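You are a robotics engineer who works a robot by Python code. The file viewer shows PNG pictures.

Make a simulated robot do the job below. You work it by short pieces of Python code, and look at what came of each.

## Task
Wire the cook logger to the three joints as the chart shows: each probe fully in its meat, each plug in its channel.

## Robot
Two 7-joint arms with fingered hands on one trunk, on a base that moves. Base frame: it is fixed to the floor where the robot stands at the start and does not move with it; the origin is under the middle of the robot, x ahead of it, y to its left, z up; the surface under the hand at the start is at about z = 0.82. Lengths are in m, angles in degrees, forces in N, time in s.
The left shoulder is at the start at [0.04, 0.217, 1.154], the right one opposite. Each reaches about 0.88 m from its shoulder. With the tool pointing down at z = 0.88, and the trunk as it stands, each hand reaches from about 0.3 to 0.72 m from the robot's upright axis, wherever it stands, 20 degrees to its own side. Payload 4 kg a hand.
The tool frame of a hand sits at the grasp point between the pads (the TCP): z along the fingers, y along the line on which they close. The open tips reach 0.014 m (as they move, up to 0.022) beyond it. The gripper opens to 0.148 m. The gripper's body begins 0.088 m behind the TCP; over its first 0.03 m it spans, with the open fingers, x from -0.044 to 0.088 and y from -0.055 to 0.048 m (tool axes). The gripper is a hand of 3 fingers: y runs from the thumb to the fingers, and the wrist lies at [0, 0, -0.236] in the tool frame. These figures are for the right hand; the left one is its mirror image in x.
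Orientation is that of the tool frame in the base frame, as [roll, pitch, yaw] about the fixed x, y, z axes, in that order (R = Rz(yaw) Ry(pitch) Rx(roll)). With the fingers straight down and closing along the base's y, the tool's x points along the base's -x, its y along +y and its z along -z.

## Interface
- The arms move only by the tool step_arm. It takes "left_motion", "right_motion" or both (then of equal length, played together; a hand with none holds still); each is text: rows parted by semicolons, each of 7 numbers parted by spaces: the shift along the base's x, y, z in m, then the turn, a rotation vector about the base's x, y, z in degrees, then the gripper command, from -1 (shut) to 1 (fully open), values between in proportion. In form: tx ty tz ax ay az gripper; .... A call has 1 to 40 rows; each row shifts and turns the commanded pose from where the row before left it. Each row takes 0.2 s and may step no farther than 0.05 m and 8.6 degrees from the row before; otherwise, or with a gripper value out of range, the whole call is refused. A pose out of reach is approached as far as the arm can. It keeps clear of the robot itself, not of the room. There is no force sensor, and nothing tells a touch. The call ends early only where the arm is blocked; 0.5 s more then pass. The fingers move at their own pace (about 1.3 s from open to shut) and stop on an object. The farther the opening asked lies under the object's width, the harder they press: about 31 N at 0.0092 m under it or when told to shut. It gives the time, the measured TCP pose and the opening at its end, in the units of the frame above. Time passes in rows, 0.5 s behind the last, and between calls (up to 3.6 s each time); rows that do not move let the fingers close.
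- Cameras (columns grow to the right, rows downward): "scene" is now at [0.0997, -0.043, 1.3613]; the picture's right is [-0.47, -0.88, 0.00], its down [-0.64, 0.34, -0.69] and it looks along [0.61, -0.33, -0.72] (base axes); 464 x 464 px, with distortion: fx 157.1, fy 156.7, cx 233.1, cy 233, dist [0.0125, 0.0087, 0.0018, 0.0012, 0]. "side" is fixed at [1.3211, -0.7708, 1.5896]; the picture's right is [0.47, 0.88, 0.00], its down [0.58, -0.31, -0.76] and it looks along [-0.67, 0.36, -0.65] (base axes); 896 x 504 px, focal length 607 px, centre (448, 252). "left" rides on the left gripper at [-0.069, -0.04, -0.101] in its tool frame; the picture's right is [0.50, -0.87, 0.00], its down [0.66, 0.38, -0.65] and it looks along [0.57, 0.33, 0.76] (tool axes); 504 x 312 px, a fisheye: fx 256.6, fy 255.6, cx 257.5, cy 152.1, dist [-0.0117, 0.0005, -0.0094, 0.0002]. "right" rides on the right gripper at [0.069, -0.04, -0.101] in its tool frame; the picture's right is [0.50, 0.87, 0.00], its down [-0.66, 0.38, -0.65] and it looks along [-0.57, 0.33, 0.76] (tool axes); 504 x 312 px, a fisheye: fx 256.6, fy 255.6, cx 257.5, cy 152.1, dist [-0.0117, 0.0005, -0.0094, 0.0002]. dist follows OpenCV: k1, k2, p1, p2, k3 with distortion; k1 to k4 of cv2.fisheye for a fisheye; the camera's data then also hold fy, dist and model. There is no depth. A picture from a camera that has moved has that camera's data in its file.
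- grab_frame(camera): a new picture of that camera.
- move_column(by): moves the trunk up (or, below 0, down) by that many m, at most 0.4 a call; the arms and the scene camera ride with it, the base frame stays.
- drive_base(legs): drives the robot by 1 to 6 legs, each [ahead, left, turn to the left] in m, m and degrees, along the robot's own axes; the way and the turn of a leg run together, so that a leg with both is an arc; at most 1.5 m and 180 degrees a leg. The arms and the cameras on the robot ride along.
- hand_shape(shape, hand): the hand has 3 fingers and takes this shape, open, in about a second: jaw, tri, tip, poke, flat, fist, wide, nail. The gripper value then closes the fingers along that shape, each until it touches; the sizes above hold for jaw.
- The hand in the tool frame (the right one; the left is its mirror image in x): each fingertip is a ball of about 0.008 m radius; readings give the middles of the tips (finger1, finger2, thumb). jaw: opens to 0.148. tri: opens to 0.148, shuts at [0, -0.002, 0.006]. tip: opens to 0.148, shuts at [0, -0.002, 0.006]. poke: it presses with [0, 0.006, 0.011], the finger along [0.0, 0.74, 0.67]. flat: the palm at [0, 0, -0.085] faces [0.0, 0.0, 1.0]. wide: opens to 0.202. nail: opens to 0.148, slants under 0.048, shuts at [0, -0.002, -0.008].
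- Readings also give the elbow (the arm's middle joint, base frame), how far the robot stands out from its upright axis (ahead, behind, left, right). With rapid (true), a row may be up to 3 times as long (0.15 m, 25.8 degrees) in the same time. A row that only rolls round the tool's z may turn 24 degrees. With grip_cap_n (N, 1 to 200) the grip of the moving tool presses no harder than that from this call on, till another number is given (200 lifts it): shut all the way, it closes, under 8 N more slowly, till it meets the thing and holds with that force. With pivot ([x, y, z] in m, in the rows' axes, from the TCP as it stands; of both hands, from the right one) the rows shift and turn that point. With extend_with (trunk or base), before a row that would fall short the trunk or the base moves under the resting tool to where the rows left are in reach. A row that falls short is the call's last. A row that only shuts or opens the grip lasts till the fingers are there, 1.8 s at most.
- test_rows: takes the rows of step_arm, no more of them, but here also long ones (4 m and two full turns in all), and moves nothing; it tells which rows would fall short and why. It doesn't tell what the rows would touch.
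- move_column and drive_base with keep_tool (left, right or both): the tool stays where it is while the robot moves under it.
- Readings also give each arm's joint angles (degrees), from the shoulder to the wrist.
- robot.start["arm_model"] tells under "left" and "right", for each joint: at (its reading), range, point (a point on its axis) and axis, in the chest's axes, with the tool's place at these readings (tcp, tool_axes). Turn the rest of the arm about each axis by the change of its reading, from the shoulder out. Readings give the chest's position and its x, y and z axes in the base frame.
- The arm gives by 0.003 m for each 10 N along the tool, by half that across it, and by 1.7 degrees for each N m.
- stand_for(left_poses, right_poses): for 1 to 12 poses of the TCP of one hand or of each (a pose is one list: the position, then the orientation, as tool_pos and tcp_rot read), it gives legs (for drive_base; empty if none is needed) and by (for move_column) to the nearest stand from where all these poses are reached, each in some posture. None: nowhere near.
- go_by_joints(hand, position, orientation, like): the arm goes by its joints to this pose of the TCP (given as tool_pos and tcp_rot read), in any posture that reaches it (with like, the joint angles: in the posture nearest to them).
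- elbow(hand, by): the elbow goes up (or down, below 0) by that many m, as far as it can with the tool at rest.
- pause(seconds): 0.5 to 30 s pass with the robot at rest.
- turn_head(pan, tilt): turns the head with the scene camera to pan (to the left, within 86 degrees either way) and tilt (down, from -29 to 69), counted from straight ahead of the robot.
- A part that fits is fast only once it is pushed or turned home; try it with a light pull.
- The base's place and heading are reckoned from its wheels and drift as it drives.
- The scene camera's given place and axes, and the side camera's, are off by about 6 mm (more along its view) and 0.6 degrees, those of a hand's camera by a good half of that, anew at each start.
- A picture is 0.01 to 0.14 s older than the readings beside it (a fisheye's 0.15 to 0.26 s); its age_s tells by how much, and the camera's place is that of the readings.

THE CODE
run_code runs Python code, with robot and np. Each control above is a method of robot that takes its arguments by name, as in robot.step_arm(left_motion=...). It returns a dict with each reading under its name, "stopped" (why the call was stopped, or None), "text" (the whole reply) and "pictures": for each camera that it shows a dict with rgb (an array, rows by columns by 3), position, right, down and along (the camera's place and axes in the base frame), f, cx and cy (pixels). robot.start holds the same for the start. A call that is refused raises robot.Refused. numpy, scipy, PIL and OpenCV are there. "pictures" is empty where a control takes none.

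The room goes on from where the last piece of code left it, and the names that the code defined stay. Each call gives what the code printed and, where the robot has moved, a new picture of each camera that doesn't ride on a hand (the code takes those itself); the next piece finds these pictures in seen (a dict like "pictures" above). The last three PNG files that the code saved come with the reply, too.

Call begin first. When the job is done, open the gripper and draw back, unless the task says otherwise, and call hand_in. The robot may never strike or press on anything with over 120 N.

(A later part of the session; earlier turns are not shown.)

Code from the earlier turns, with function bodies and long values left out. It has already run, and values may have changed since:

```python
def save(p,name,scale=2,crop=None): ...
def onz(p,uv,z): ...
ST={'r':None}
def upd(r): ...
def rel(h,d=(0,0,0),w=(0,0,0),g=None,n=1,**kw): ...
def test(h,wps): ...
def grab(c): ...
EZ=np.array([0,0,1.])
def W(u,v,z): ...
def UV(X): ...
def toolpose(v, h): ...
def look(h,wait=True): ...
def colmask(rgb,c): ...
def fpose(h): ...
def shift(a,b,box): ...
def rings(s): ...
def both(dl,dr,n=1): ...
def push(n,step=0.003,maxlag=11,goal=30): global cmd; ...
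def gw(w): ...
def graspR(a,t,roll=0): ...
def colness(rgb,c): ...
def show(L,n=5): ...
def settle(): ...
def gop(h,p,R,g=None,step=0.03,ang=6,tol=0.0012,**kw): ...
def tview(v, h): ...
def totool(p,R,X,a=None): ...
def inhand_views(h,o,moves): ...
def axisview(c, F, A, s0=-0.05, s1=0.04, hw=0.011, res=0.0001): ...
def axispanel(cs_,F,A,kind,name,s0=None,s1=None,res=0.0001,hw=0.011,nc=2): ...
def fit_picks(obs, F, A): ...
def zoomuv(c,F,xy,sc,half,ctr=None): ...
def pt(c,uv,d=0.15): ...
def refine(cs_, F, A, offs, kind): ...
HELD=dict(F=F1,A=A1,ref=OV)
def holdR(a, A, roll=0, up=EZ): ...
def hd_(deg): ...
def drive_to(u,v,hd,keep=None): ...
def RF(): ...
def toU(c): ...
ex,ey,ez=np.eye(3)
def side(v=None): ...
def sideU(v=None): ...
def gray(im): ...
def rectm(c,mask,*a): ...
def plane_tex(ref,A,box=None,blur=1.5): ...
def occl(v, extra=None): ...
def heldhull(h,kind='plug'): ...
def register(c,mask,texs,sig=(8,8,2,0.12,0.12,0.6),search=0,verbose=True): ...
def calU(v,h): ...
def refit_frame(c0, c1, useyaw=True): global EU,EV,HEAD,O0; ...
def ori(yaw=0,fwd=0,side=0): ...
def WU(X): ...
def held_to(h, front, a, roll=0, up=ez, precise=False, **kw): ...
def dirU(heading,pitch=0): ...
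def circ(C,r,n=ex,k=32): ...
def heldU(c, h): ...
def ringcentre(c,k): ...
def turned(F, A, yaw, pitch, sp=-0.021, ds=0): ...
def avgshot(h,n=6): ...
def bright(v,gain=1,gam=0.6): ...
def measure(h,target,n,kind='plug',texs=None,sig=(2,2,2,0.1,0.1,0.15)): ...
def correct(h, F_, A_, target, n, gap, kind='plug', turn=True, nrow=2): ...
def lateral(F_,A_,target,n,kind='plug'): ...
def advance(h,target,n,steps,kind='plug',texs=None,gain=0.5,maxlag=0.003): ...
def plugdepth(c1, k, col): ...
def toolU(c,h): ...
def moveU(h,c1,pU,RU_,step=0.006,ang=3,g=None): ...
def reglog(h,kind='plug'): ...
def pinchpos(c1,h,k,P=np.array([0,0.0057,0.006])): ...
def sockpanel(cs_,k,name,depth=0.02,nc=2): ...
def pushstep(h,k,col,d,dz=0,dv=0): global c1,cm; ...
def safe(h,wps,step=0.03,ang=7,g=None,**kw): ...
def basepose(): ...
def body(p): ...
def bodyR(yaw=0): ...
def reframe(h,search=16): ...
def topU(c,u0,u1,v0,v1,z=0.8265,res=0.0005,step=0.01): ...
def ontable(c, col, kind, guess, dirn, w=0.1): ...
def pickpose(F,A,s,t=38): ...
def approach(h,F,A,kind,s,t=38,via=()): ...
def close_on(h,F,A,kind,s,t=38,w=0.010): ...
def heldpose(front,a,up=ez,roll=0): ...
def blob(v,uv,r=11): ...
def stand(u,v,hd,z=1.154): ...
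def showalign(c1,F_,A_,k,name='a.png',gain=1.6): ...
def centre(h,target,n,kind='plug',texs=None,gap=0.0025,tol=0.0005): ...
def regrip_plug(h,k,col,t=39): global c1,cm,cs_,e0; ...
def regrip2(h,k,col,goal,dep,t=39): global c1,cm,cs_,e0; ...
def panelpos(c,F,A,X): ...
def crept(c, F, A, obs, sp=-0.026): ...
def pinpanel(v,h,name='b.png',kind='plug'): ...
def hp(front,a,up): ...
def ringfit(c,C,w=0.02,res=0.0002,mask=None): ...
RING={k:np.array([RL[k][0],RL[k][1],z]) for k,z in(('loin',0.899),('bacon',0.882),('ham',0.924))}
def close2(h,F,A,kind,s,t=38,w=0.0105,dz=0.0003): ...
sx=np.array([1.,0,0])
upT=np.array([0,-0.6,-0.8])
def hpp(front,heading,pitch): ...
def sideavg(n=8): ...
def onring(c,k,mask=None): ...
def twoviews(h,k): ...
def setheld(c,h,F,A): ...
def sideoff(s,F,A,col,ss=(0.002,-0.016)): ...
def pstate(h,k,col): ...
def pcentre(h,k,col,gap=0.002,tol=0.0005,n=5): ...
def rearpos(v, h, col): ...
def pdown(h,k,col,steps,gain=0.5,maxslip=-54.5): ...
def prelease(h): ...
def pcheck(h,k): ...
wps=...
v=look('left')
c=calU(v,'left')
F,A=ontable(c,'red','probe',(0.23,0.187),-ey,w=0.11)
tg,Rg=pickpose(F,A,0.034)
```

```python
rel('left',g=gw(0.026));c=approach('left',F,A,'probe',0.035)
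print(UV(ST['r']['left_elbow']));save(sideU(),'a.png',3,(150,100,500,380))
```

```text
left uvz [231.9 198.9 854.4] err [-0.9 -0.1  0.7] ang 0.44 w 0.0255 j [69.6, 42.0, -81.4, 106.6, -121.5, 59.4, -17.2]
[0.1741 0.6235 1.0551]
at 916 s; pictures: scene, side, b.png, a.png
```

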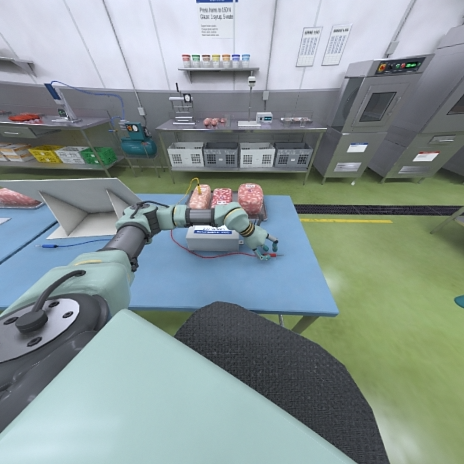

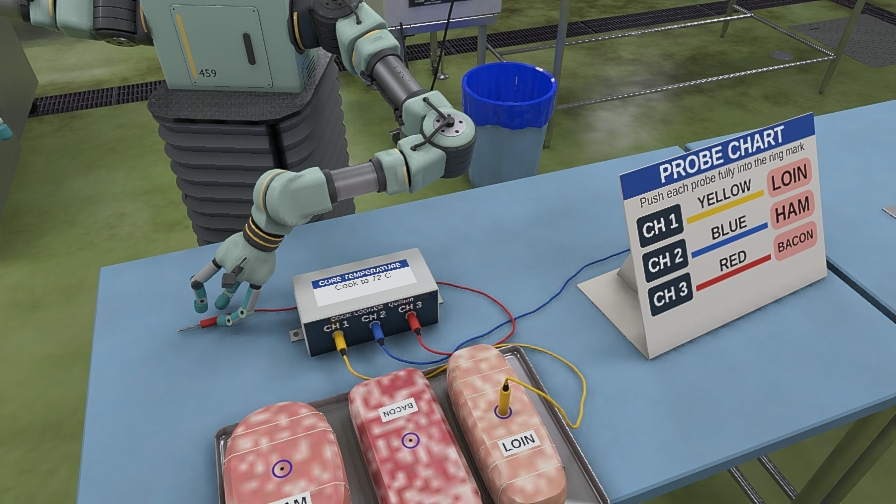

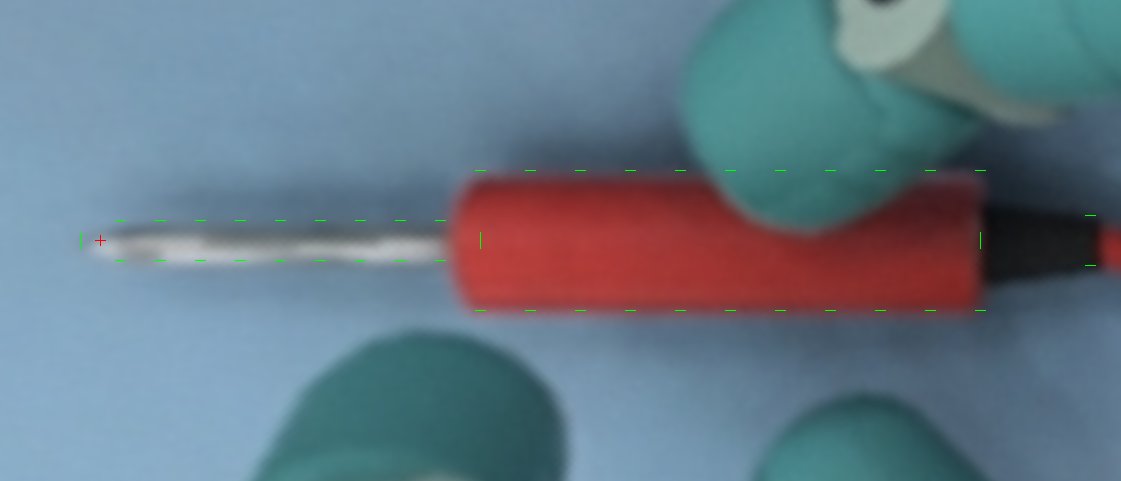

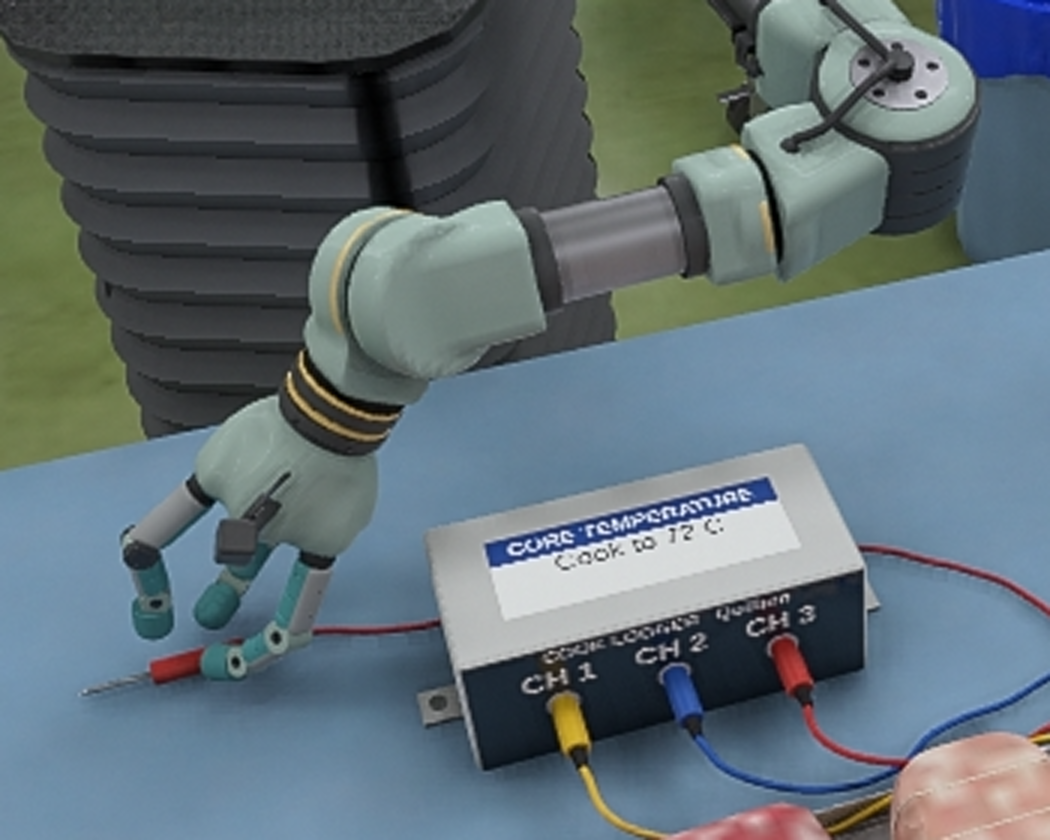

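```python
F=F+np.array([-0.0007,0,0])
close2('left',F,A,'probe',0.035,dz=0.0006);print(HELD['F'],HELD['A'])
```

```text
left uvz [232.1 198.9 839.6] err [-0.1 -0.1  0.9] ang 0.37 w 0.026 j [68.1, 41.6, -81.9, 105.9, -122.9, 58.5, -16.7]
closing at [0.2 0.1 1.8]
0.0127 [[-0.0114, 0.0028, 0.0047], [0.0104, 0.0017, 0.0042], [-0.0004, -0.0058, 0.0015]]
0.0124 [[-0.0111, 0.0027, 0.0039], [0.0104, 0.0017, 0.0042], [-0.0004, -0.0066, 0.0017]]
[ 0.0003 -0.0179  0.0297] [ 0.001  -0.789   0.6143]
at 925 s; pictures: scene, side, b.png
```

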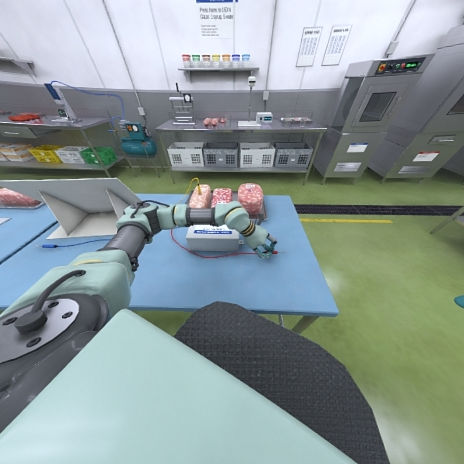

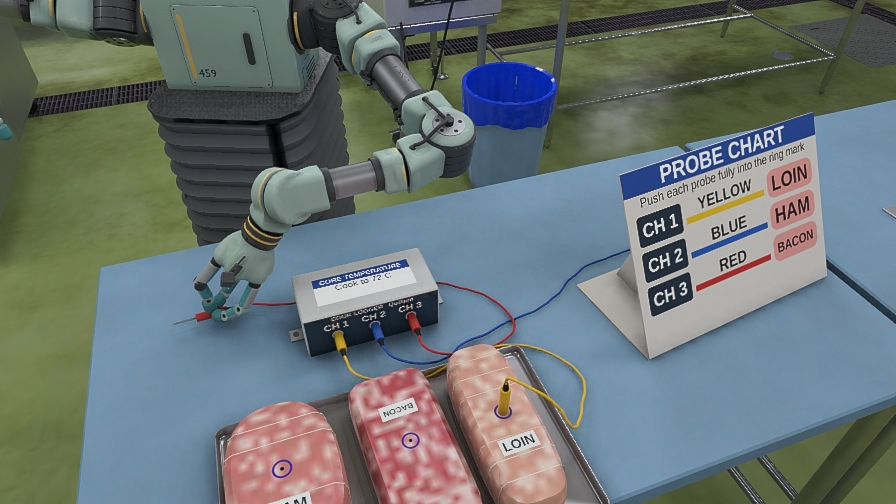

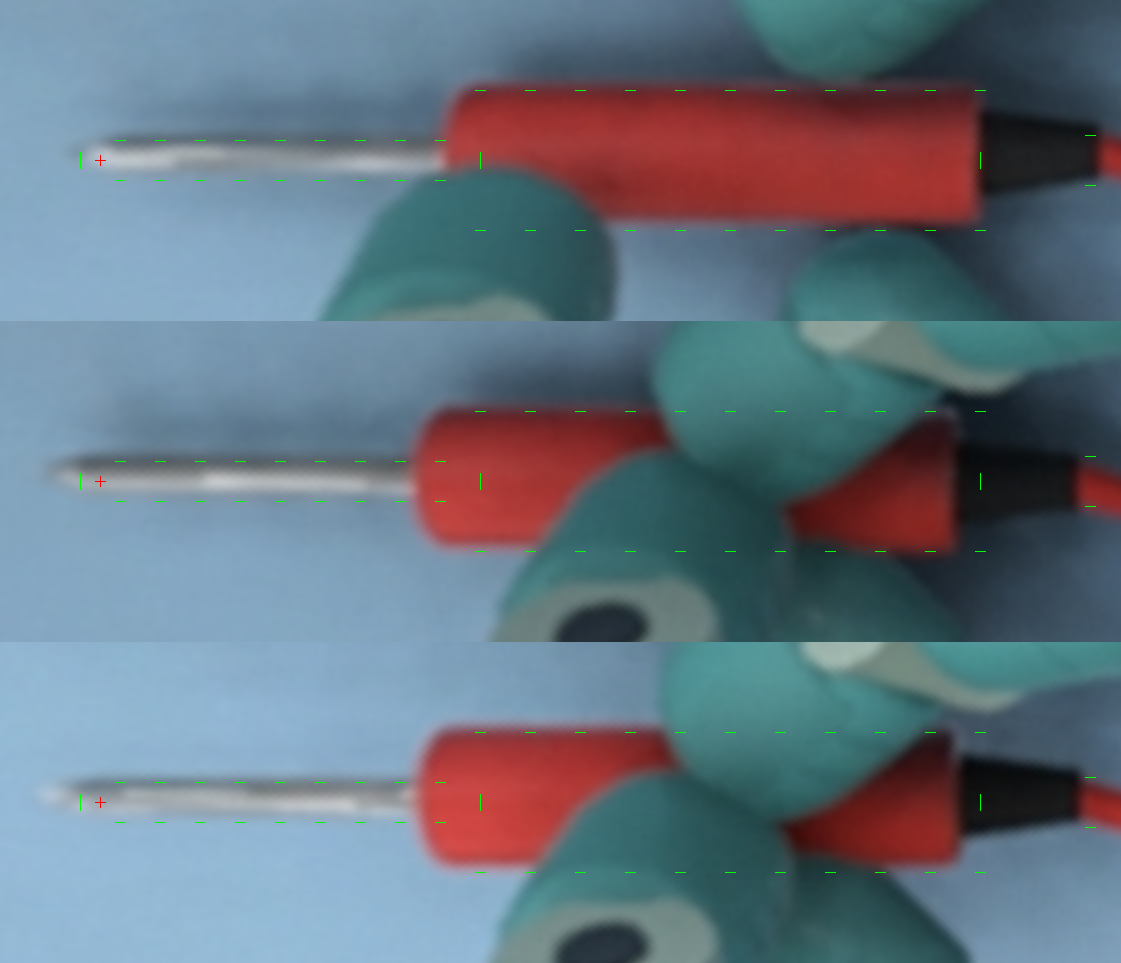

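```python
HELD['F'],HELD['A']=turned(HELD['F'],HELD['A'],-1.8,2.5,sp=-0.033,ds=0.002);HELD['F']=HELD['F']+0.0007*upT-0.0008*sx
wps=[hpp([0.21,0.18,0.90],-90,10),hpp([0.17,0.30,0.96],-95,30),hpp([0.16,0.44,0.98],-100,50),hpp([0.20,0.53,0.99],-120,65)]
print(safe('left',wps,step=0.02,ang=5))
v=look('left');save(v,'a.png',2);axispanel([tview(v,'left')],HELD['F'],HELD['A'],'probe','b.png',nc=1,hw=0.014)
```

```text
left [0.201 0.534 1.028] [132.2, 53.1, -125.5, 131.7, -129.9, 125.8, -74.7]
True
at 932 s; pictures: scene, side, a.png, b.png
```

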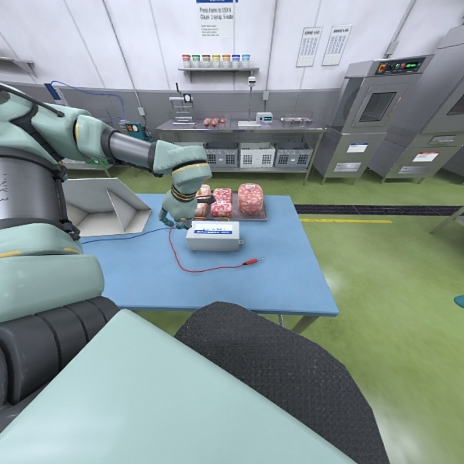

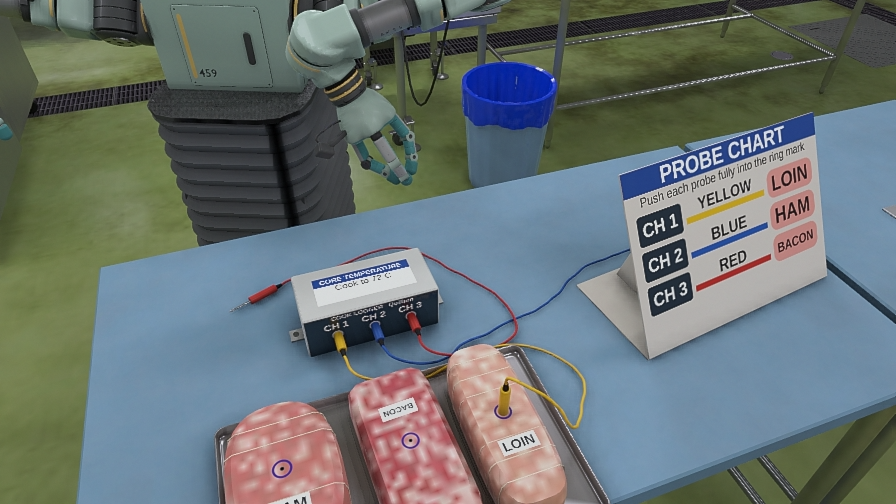

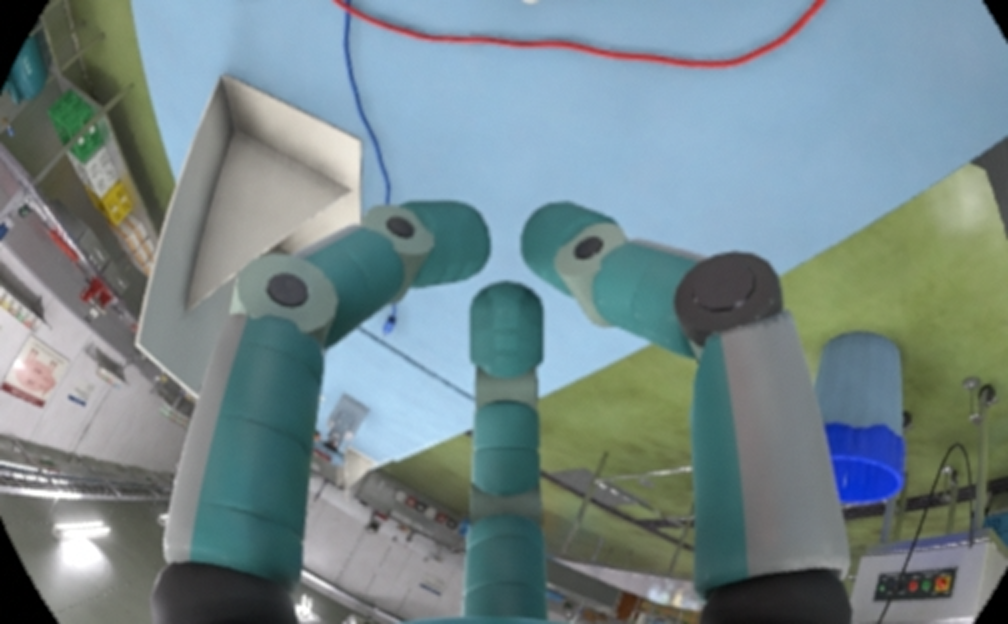

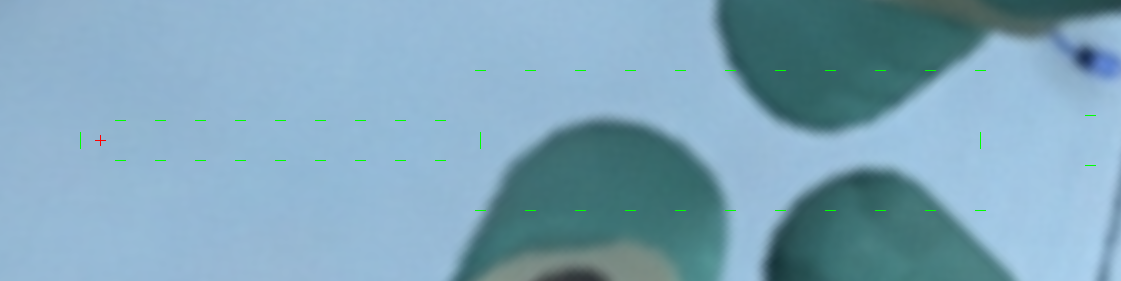

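```python
HELD['hand']=None
s=sideU();print(onz(s,(263,295),0.827))
print(safe('left',[(W(0.20,0.40,1.03),ori(-5,0)),(W(0.215,0.25,0.99),ori(15))],step=0.035,ang=8));rel('left',g=1)
print(safe('left',[(W(0.205,0.235,0.955),ori(15))]))
v=look('left');c=calU(v,'left');save(v,'a.png',2)
F,A=ontable(c,'red','probe',onz(s,(263,295),0.827)[:2],-ey,w=0.10)
axispanel([c],F,A,'probe','b.png',nc=1,hw=0.024)
tg,Rg=pickpose(F,A,0.034);print(test('left',[(tg+0.06*EZ,Rg),(tg,Rg)]))
```

```text
[0.198 0.272 0.827]
left [0.215 0.248 0.99 ] [103.5, 28.2, -95.7, 98.6, -112.7, 107.7, -17.1]
True
left [0.204 0.236 0.956] [99.6, 26.6, -96.1, 100.0, -115.0, 104.7, -12.7]
True
red probe centre [194.6 274.6 827. ] heading -67.9 len 56.7 wid 14.7
every row is in reach
left fingertips at the last pose, as now bent (base frame): [[0.577, -0.647, 0.807], [0.44, -0.685, 0.807], [0.534, -0.759, 0.883]]
at 939 s; pictures: scene, side, a.png, b.png
```

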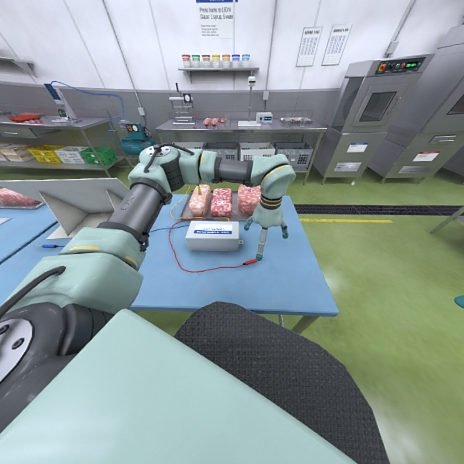

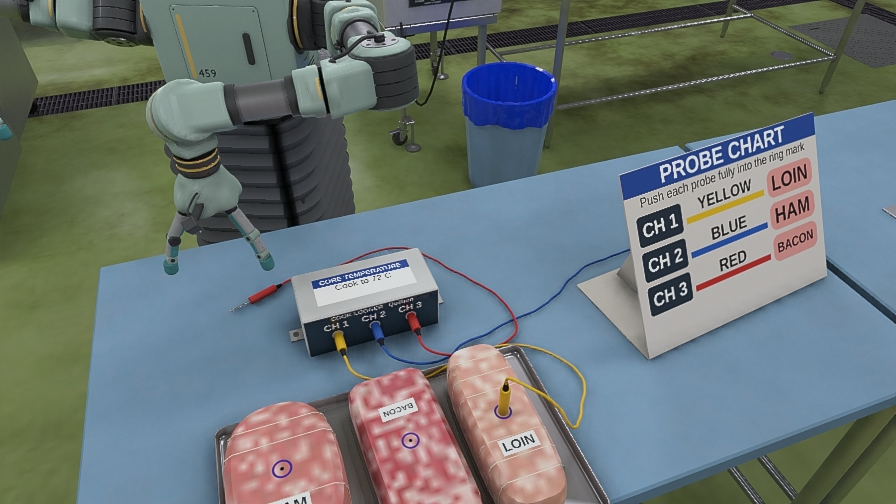

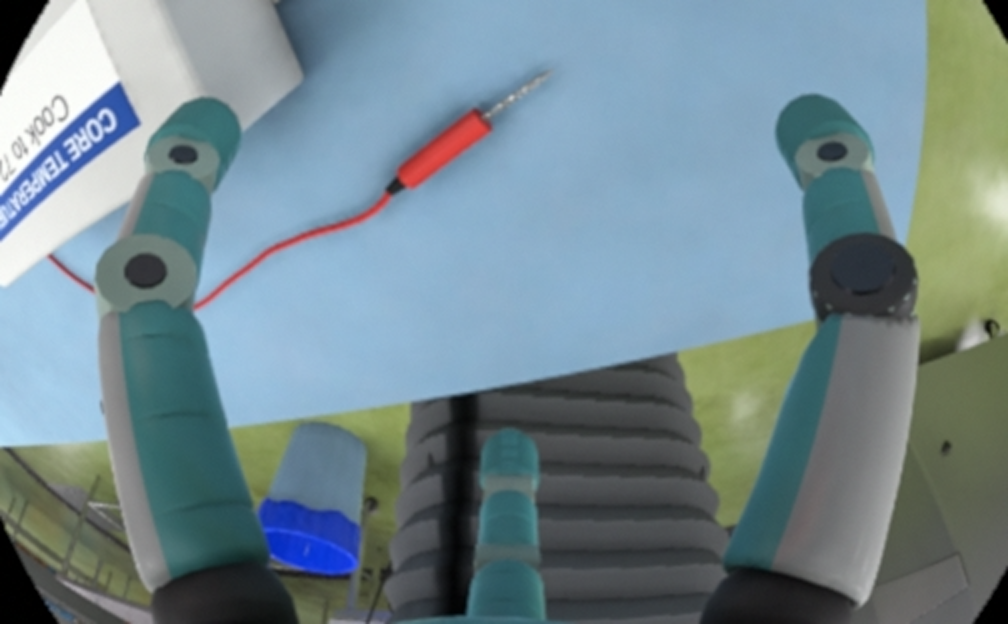

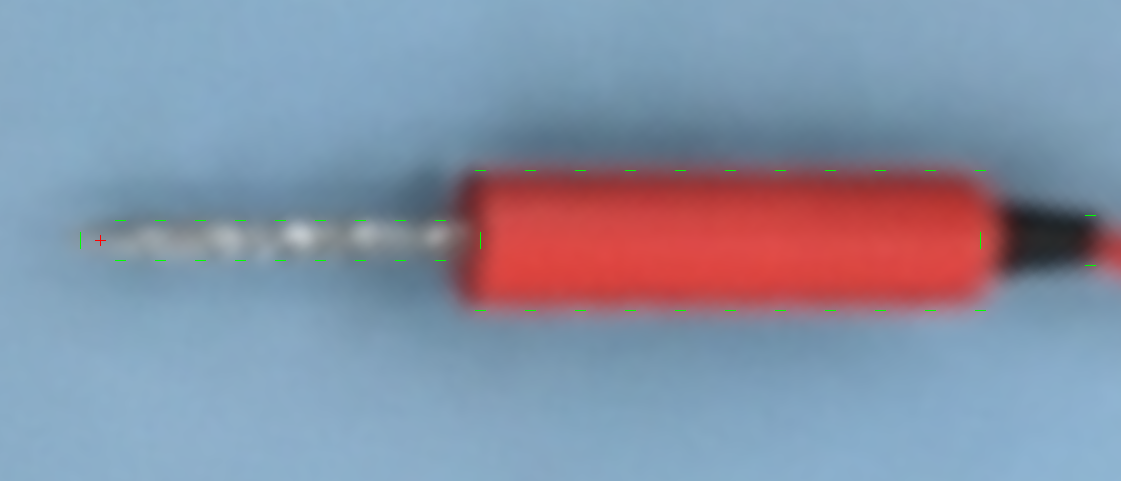

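```python
rel('left',g=gw(0.026));c=approach('left',F,A,'probe',0.034)
print(UV(ST['r']['left_elbow']));save(sideU(),'a.png',3,(150,100,500,380))
```

```text
left uvz [192.5 281.  853.7] err [ 0.2  0.5 -0. ] ang 0.32 w 0.0255 j [67.5, 54.3, -85.6, 130.1, -149.1, 65.7, 19.7]
[0.1434 0.6958 1.0633]
at 946 s; pictures: scene, side, b.png, a.png
```

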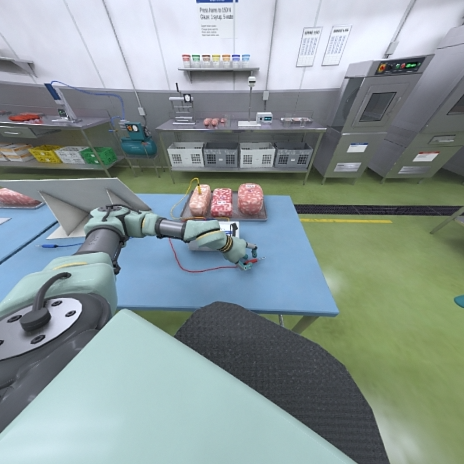

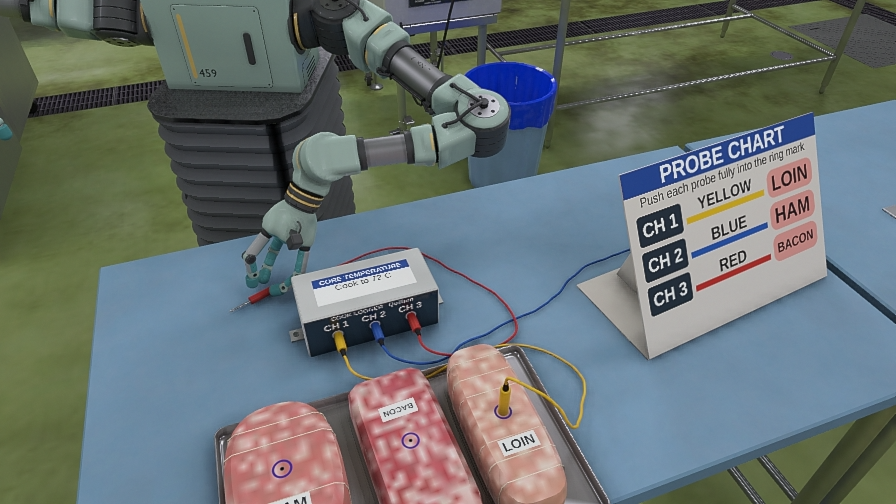

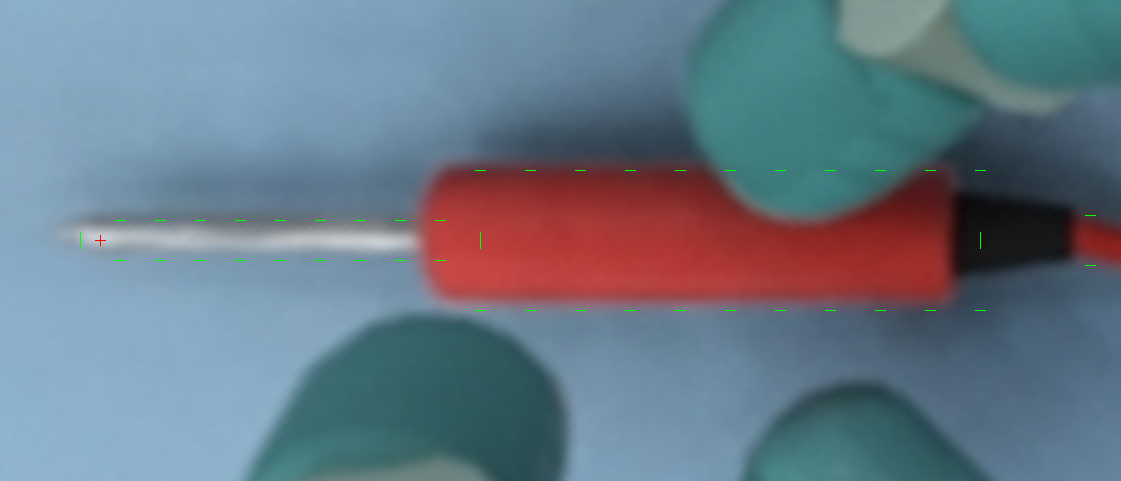

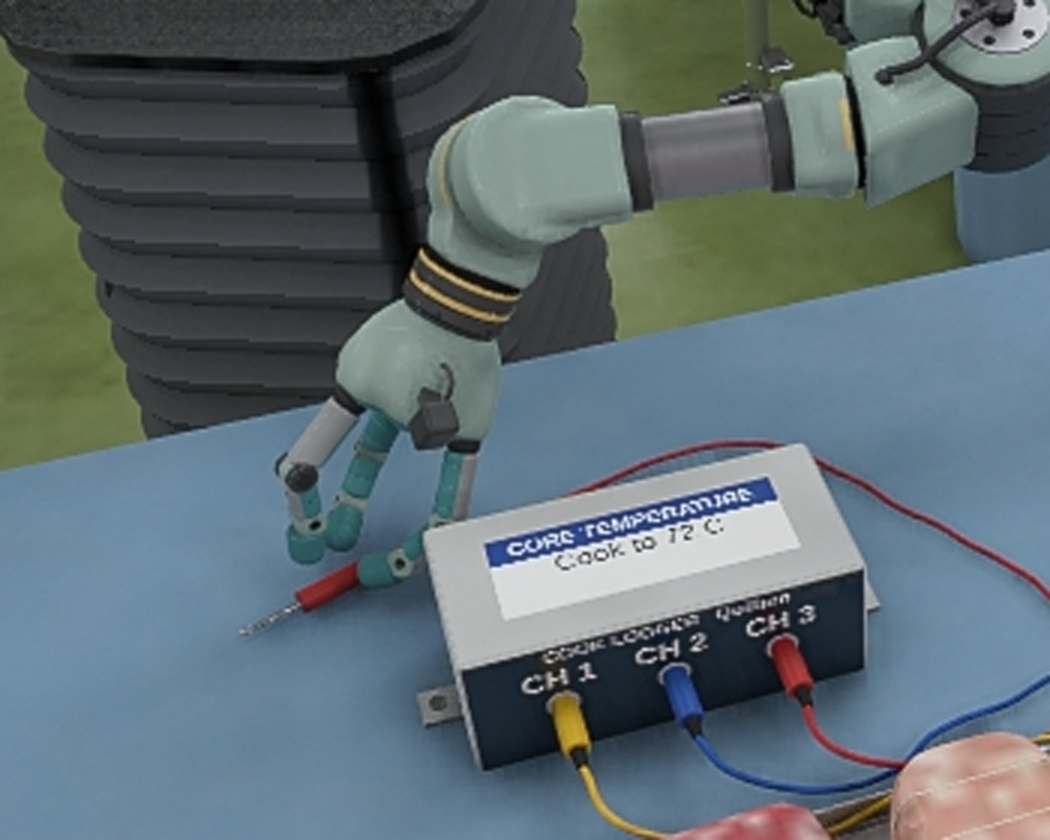

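```python
def close3(h,F,A,kind,s,t=38,w=0.010,pre=0.004):
    tg,Rg=pickpose(F,A,s,t)
    gop(h,tg+0.004*EZ,Rg,step=0.006,tol=0.0009);p_,R_=fpose(h);d=tg+0.0017*EZ-p_
    rel(h,d*np.array([0.5,0.5,1])-pre*EZ,n=4);settle();v0=grab(h);p_,R_=toolpose(v0,h);print('closing at',((UV(p_)-UV(tg))*1000).round(1));F0,A0=totool(p_,R_,WU(F),RF()@A)
    r=rel(h,g=gw(w));r=rel(h);r=settle();print(r[h+'_width'],r[h+'_fingertips']);a=grab(h)
    r=rel(h,(0,0,0.02),n=5);r=settle();print(r[h+'_width'],r[h+'_fingertips']);b=grab(h)
    HELD.update(F=F0,A=A0,hand=h,kind=kind)
    axispanel([tview(x,h) for x in(v0,a,b)],F0,A0,kind,'b.png',nc=1,hw=0.016)
F=F+A*0.002+np.cross(ez,A)*0.0006
close3('left',F,A,'probe',0.034,pre=0.0045);print(HELD['F'],HELD['A'])
```

```text
left uvz [193.3 279.  841.8] err [-0.2  0.2  0.1] ang 0.18 w 0.0255 j [65.6, 53.8, -85.6, 128.8, -150.3, 64.0, 20.0]
closing at [ 0.7 -0.7  0.2]
0.0151 [[-0.0112, 0.0023, 0.0029], [0.0109, 0.0017, 0.003], [0.0005, -0.007, -0.0001]]
0.0139 [[-0.0101, 0.0018, 0.0031], [0.0109, 0.0017, 0.003], [0.0003, -0.0052, 0.0006]]
[ 0.0003 -0.0169  0.0276] [-0.0035 -0.7807  0.6249]
at 955 s; pictures: scene, side, b.png
```

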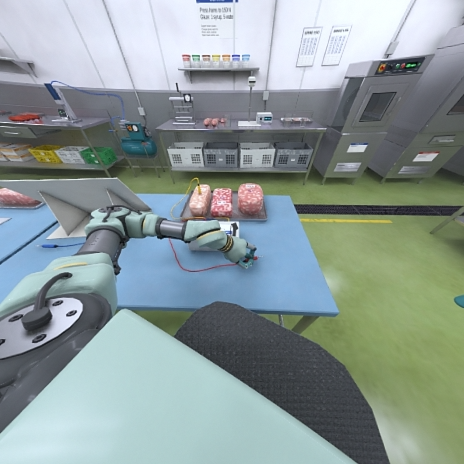

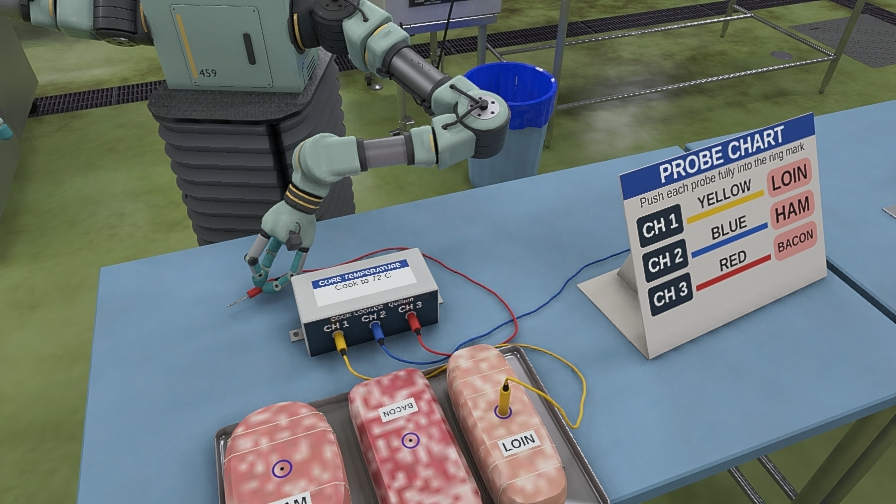

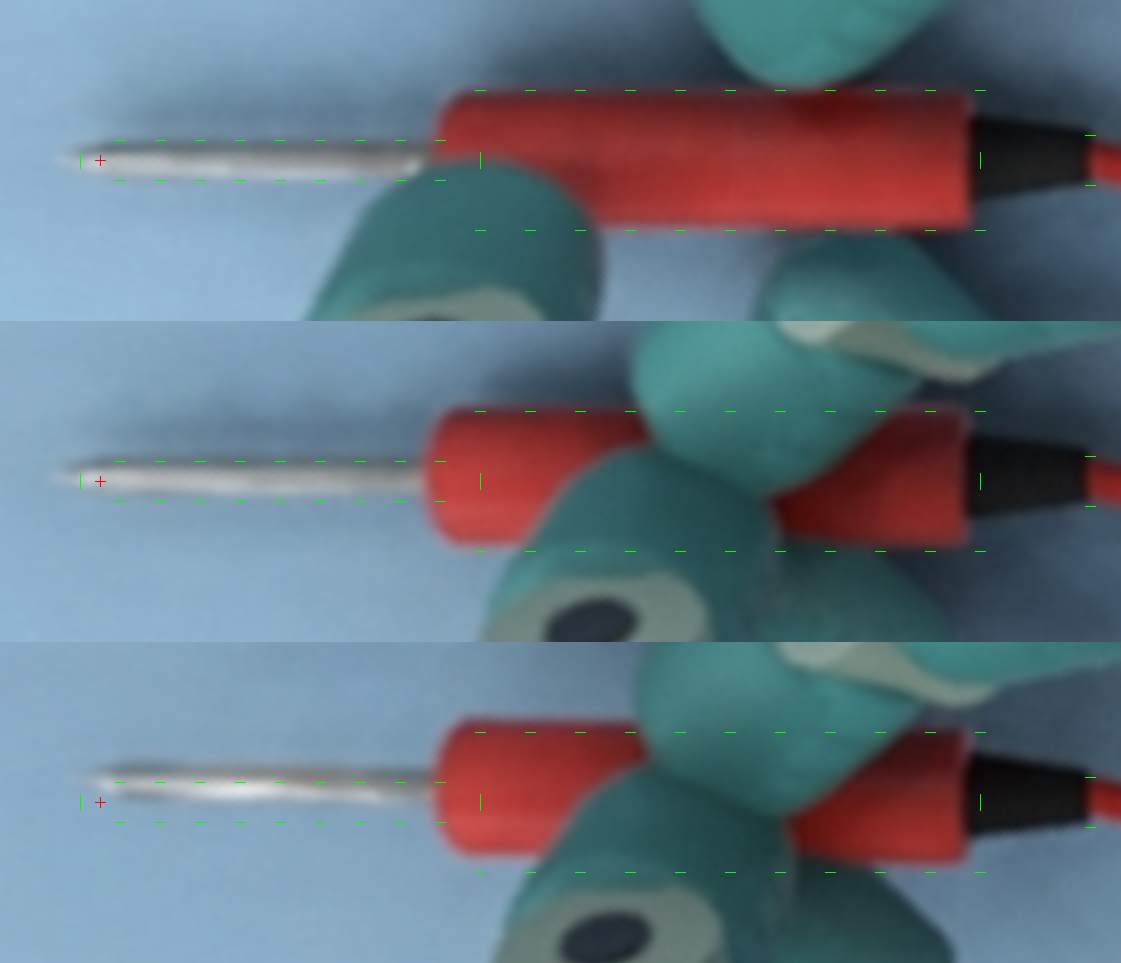

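```python
def watch(h,vs):
    v=look(h);vs.append(tview(v,h));print(ST['r'][h+'_width'],ST['r'][h+'_fingertips'])
vs=[];watch('left',vs)
upd(robot.pause(seconds=4));watch('left',vs)
rel('left',RF()@np.array([-0.02,0.04,0.0]),n=3);watch('left',vs)
rel('left',RF()@np.array([0.0,0.04,0.005]),n=3);watch('left',vs)
axispanel(vs,HELD['F'],HELD['A'],'probe','b.png',nc=1,hw=0.011)
```

```text
0.0135 [[-0.0101, 0.0018, 0.0031], [0.0109, 0.0017, 0.003], [0.0007, -0.0065, 0.0008]]
0.0135 [[-0.0101, 0.0018, 0.0031], [0.0109, 0.0017, 0.003], [0.0007, -0.0065, 0.0008]]
0.0135 [[-0.0101, 0.0018, 0.0031], [0.0109, 0.0017, 0.003], [0.0007, -0.0065, 0.0008]]
0.0135 [[-0.0101, 0.0018, 0.0031], [0.0109, 0.0017, 0.003], [0.0007, -0.0065, 0.0008]]
at 963 s; pictures: scene, side, b.png
```

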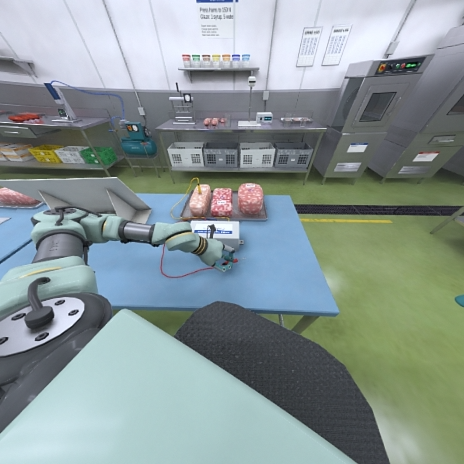

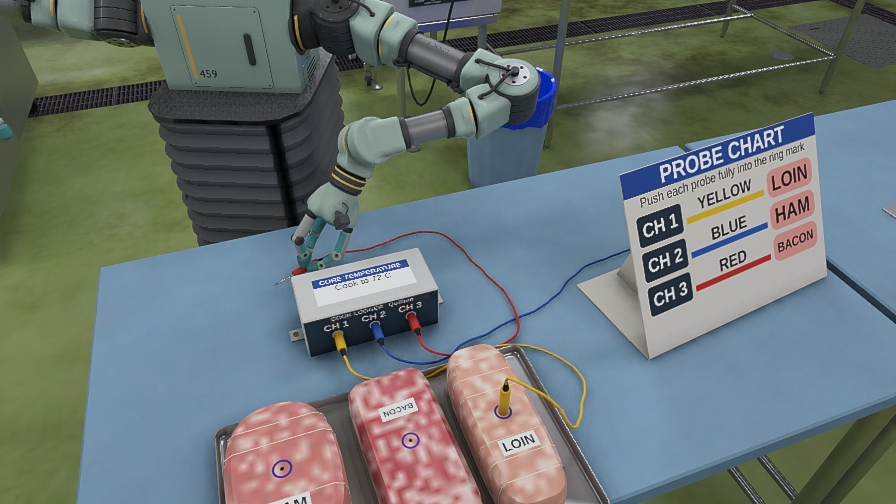

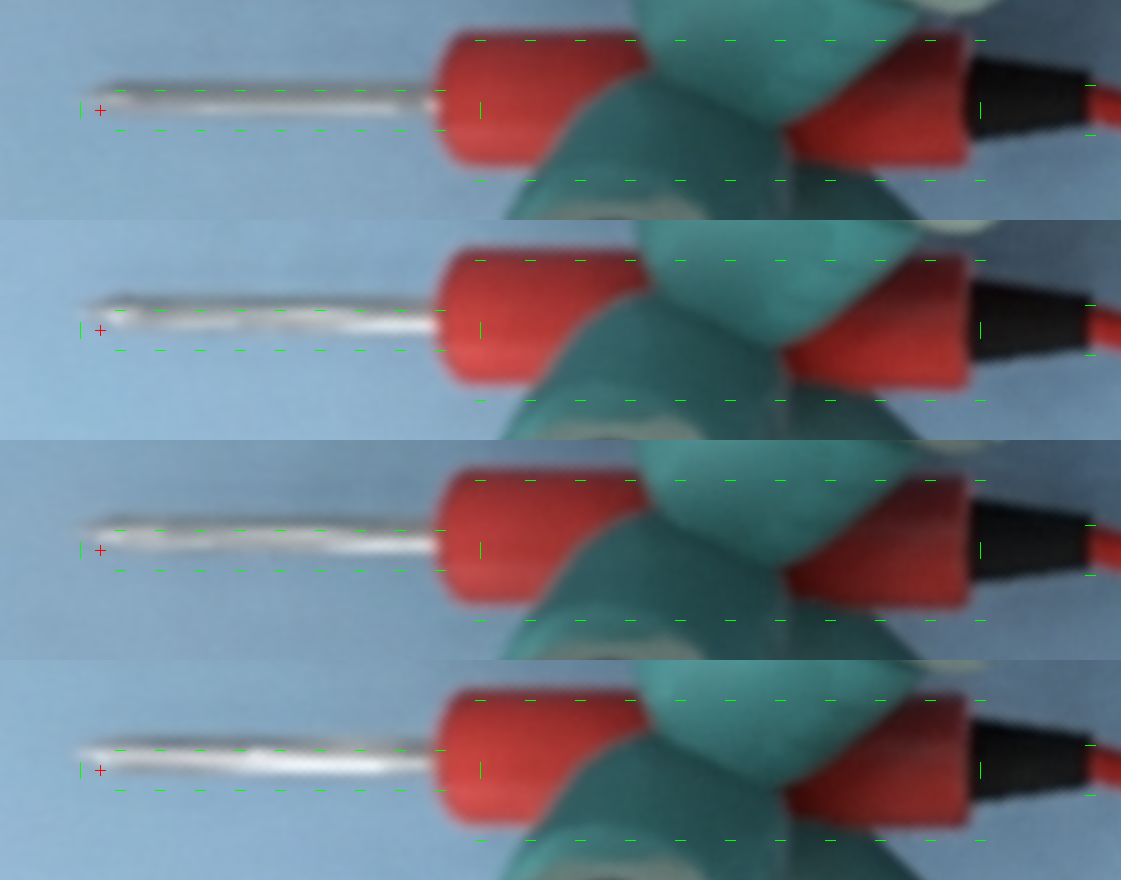

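```python
Fr,Ar=crept(vs[-1],HELD['F'],HELD['A'],[(0.040,0.0,-1.7),(0.001,0.3,-1.3),(-0.05,1.0,-0.9)],sp=-0.032);HELD['F'],HELD['A']=Fr,Ar
vs=[]
for w_ in[hpp([0.17,0.38,0.86],-80,20),hpp([0.17,0.44,0.872],-95,40),hpp([0.18,0.52,0.88],-110,55),hpp([0.21,0.60,0.885],-130,65)]:
    if not safe('left',[w_],step=0.015,ang=4): break
    watch('left',vs)
    if ST['r']['left_width']<0.0125: break
axispanel(vs,HELD['F'],HELD['A'],'probe','b.png',nc=1,hw=0.011)
```

```text
yaw,pitch,ds,dx,dup [-0.18 -0.87  0.81 -0.65 -0.74] [ 0.2 -0.2  0.1  0.6  1.  -0.7 -0.1 -0.3  0.8 -2.2 -1.8]
left [0.166 0.405 0.882] [79.8, 67.5, -88.5, 133.4, -124.2, 80.0, -14.0]
0.0135 [[-0.0101, 0.0018, 0.0031], [0.0109, 0.0017, 0.003], [0.0007, -0.0065, 0.0008]]
left [0.171 0.456 0.901] [96.1, 62.1, -99.9, 129.3, -122.8, 102.8, -37.5]
0.0135 [[-0.0101, 0.0018, 0.0031], [0.0109, 0.0017, 0.003], [0.0007, -0.0065, 0.0008]]
left [0.183 0.527 0.913] [106.3, 64.0, -111.6, 132.1, -133.3, 115.6, -59.3]
0.0135 [[-0.0101, 0.0018, 0.0031], [0.0109, 0.0017, 0.003], [0.0007, -0.0065, 0.0008]]
left [0.211 0.604 0.917] [116.1, 74.1, -124.4, 136.2, -150.7, 118.1, -86.5]
0.0135 [[-0.0101, 0.0018, 0.0031], [0.0109, 0.0017, 0.003], [0.0007, -0.0065, 0.0008]]
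at 972 s; pictures: scene, side, b.png
```

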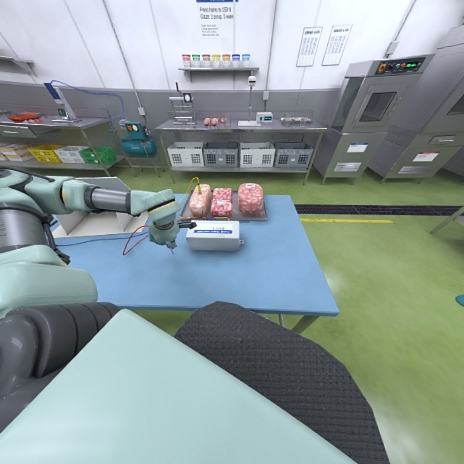

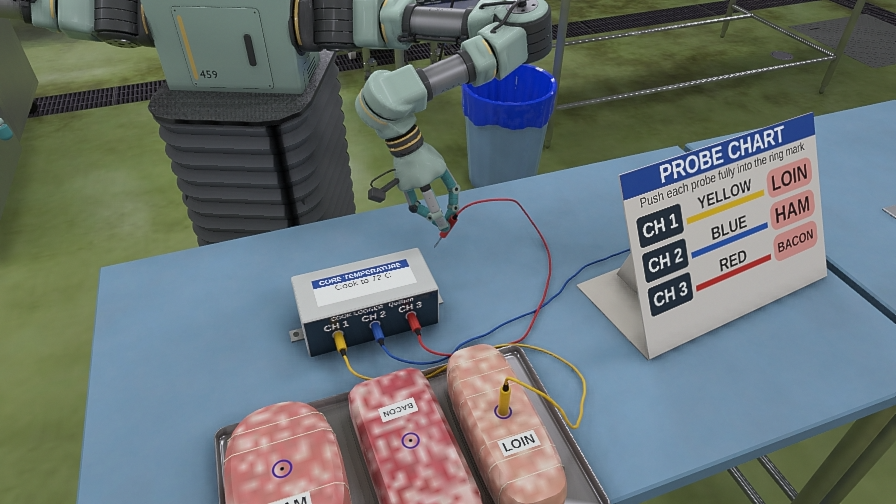

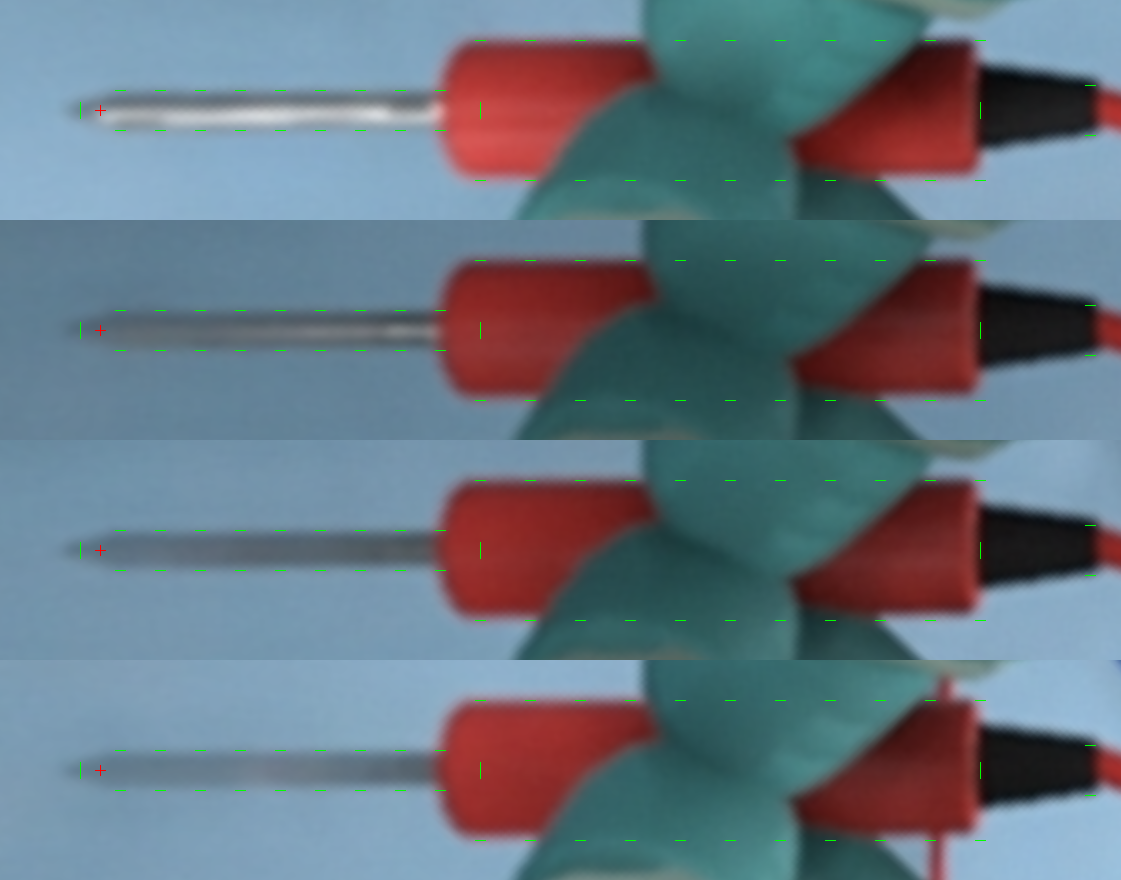

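```python
vs=[]
for w_ in[hpp([0.28,0.60,0.94],-140,72),hpp([0.36,0.55,0.985],-155,80),hpp([0.44,0.47,0.985],-168,87),hpp([0.52,0.435,0.97],-178,90)]:
    if not safe('left',[w_],step=0.015,ang=4): break
    watch('left',vs)
    if ST['r']['left_width']<0.0125: break
axispanel(vs,HELD['F'],HELD['A'],'probe','b.png',nc=1,hw=0.011);save(sideU(),'a.png',3,(280,200,660,500))
```

```text
left [0.279 0.598 0.974] [123.3, 69.8, -124.7, 128.0, -151.6, 118.4, -102.8]
0.0131 [[-0.0101, 0.0018, 0.0031], [0.0109, 0.0017, 0.003], [0.0007, -0.0065, 0.0008]]
left [0.355 0.549 1.019] [122.7, 61.9, -122.5, 120.0, -153.6, 108.8, -111.0]
0.0131 [[-0.0101, 0.0018, 0.0031], [0.0109, 0.0017, 0.003], [0.0007, -0.0065, 0.0008]]
left [0.431 0.467 1.016] [113.8, 52.4, -118.2, 108.2, -155.6, 93.3, -111.3]
0.0131 [[-0.0101, 0.0018, 0.0031], [0.0109, 0.0017, 0.003], [0.0007, -0.0065, 0.0008]]
left [0.509 0.435 1.001] [105.6, 48.4, -113.9, 91.3, -151.8, 73.8, -117.9]
0.0131 [[-0.0101, 0.0018, 0.0031], [0.0109, 0.0017, 0.003], [0.0007, -0.0065, 0.0008]]
at 982 s; pictures: scene, side, b.png, a.png
```

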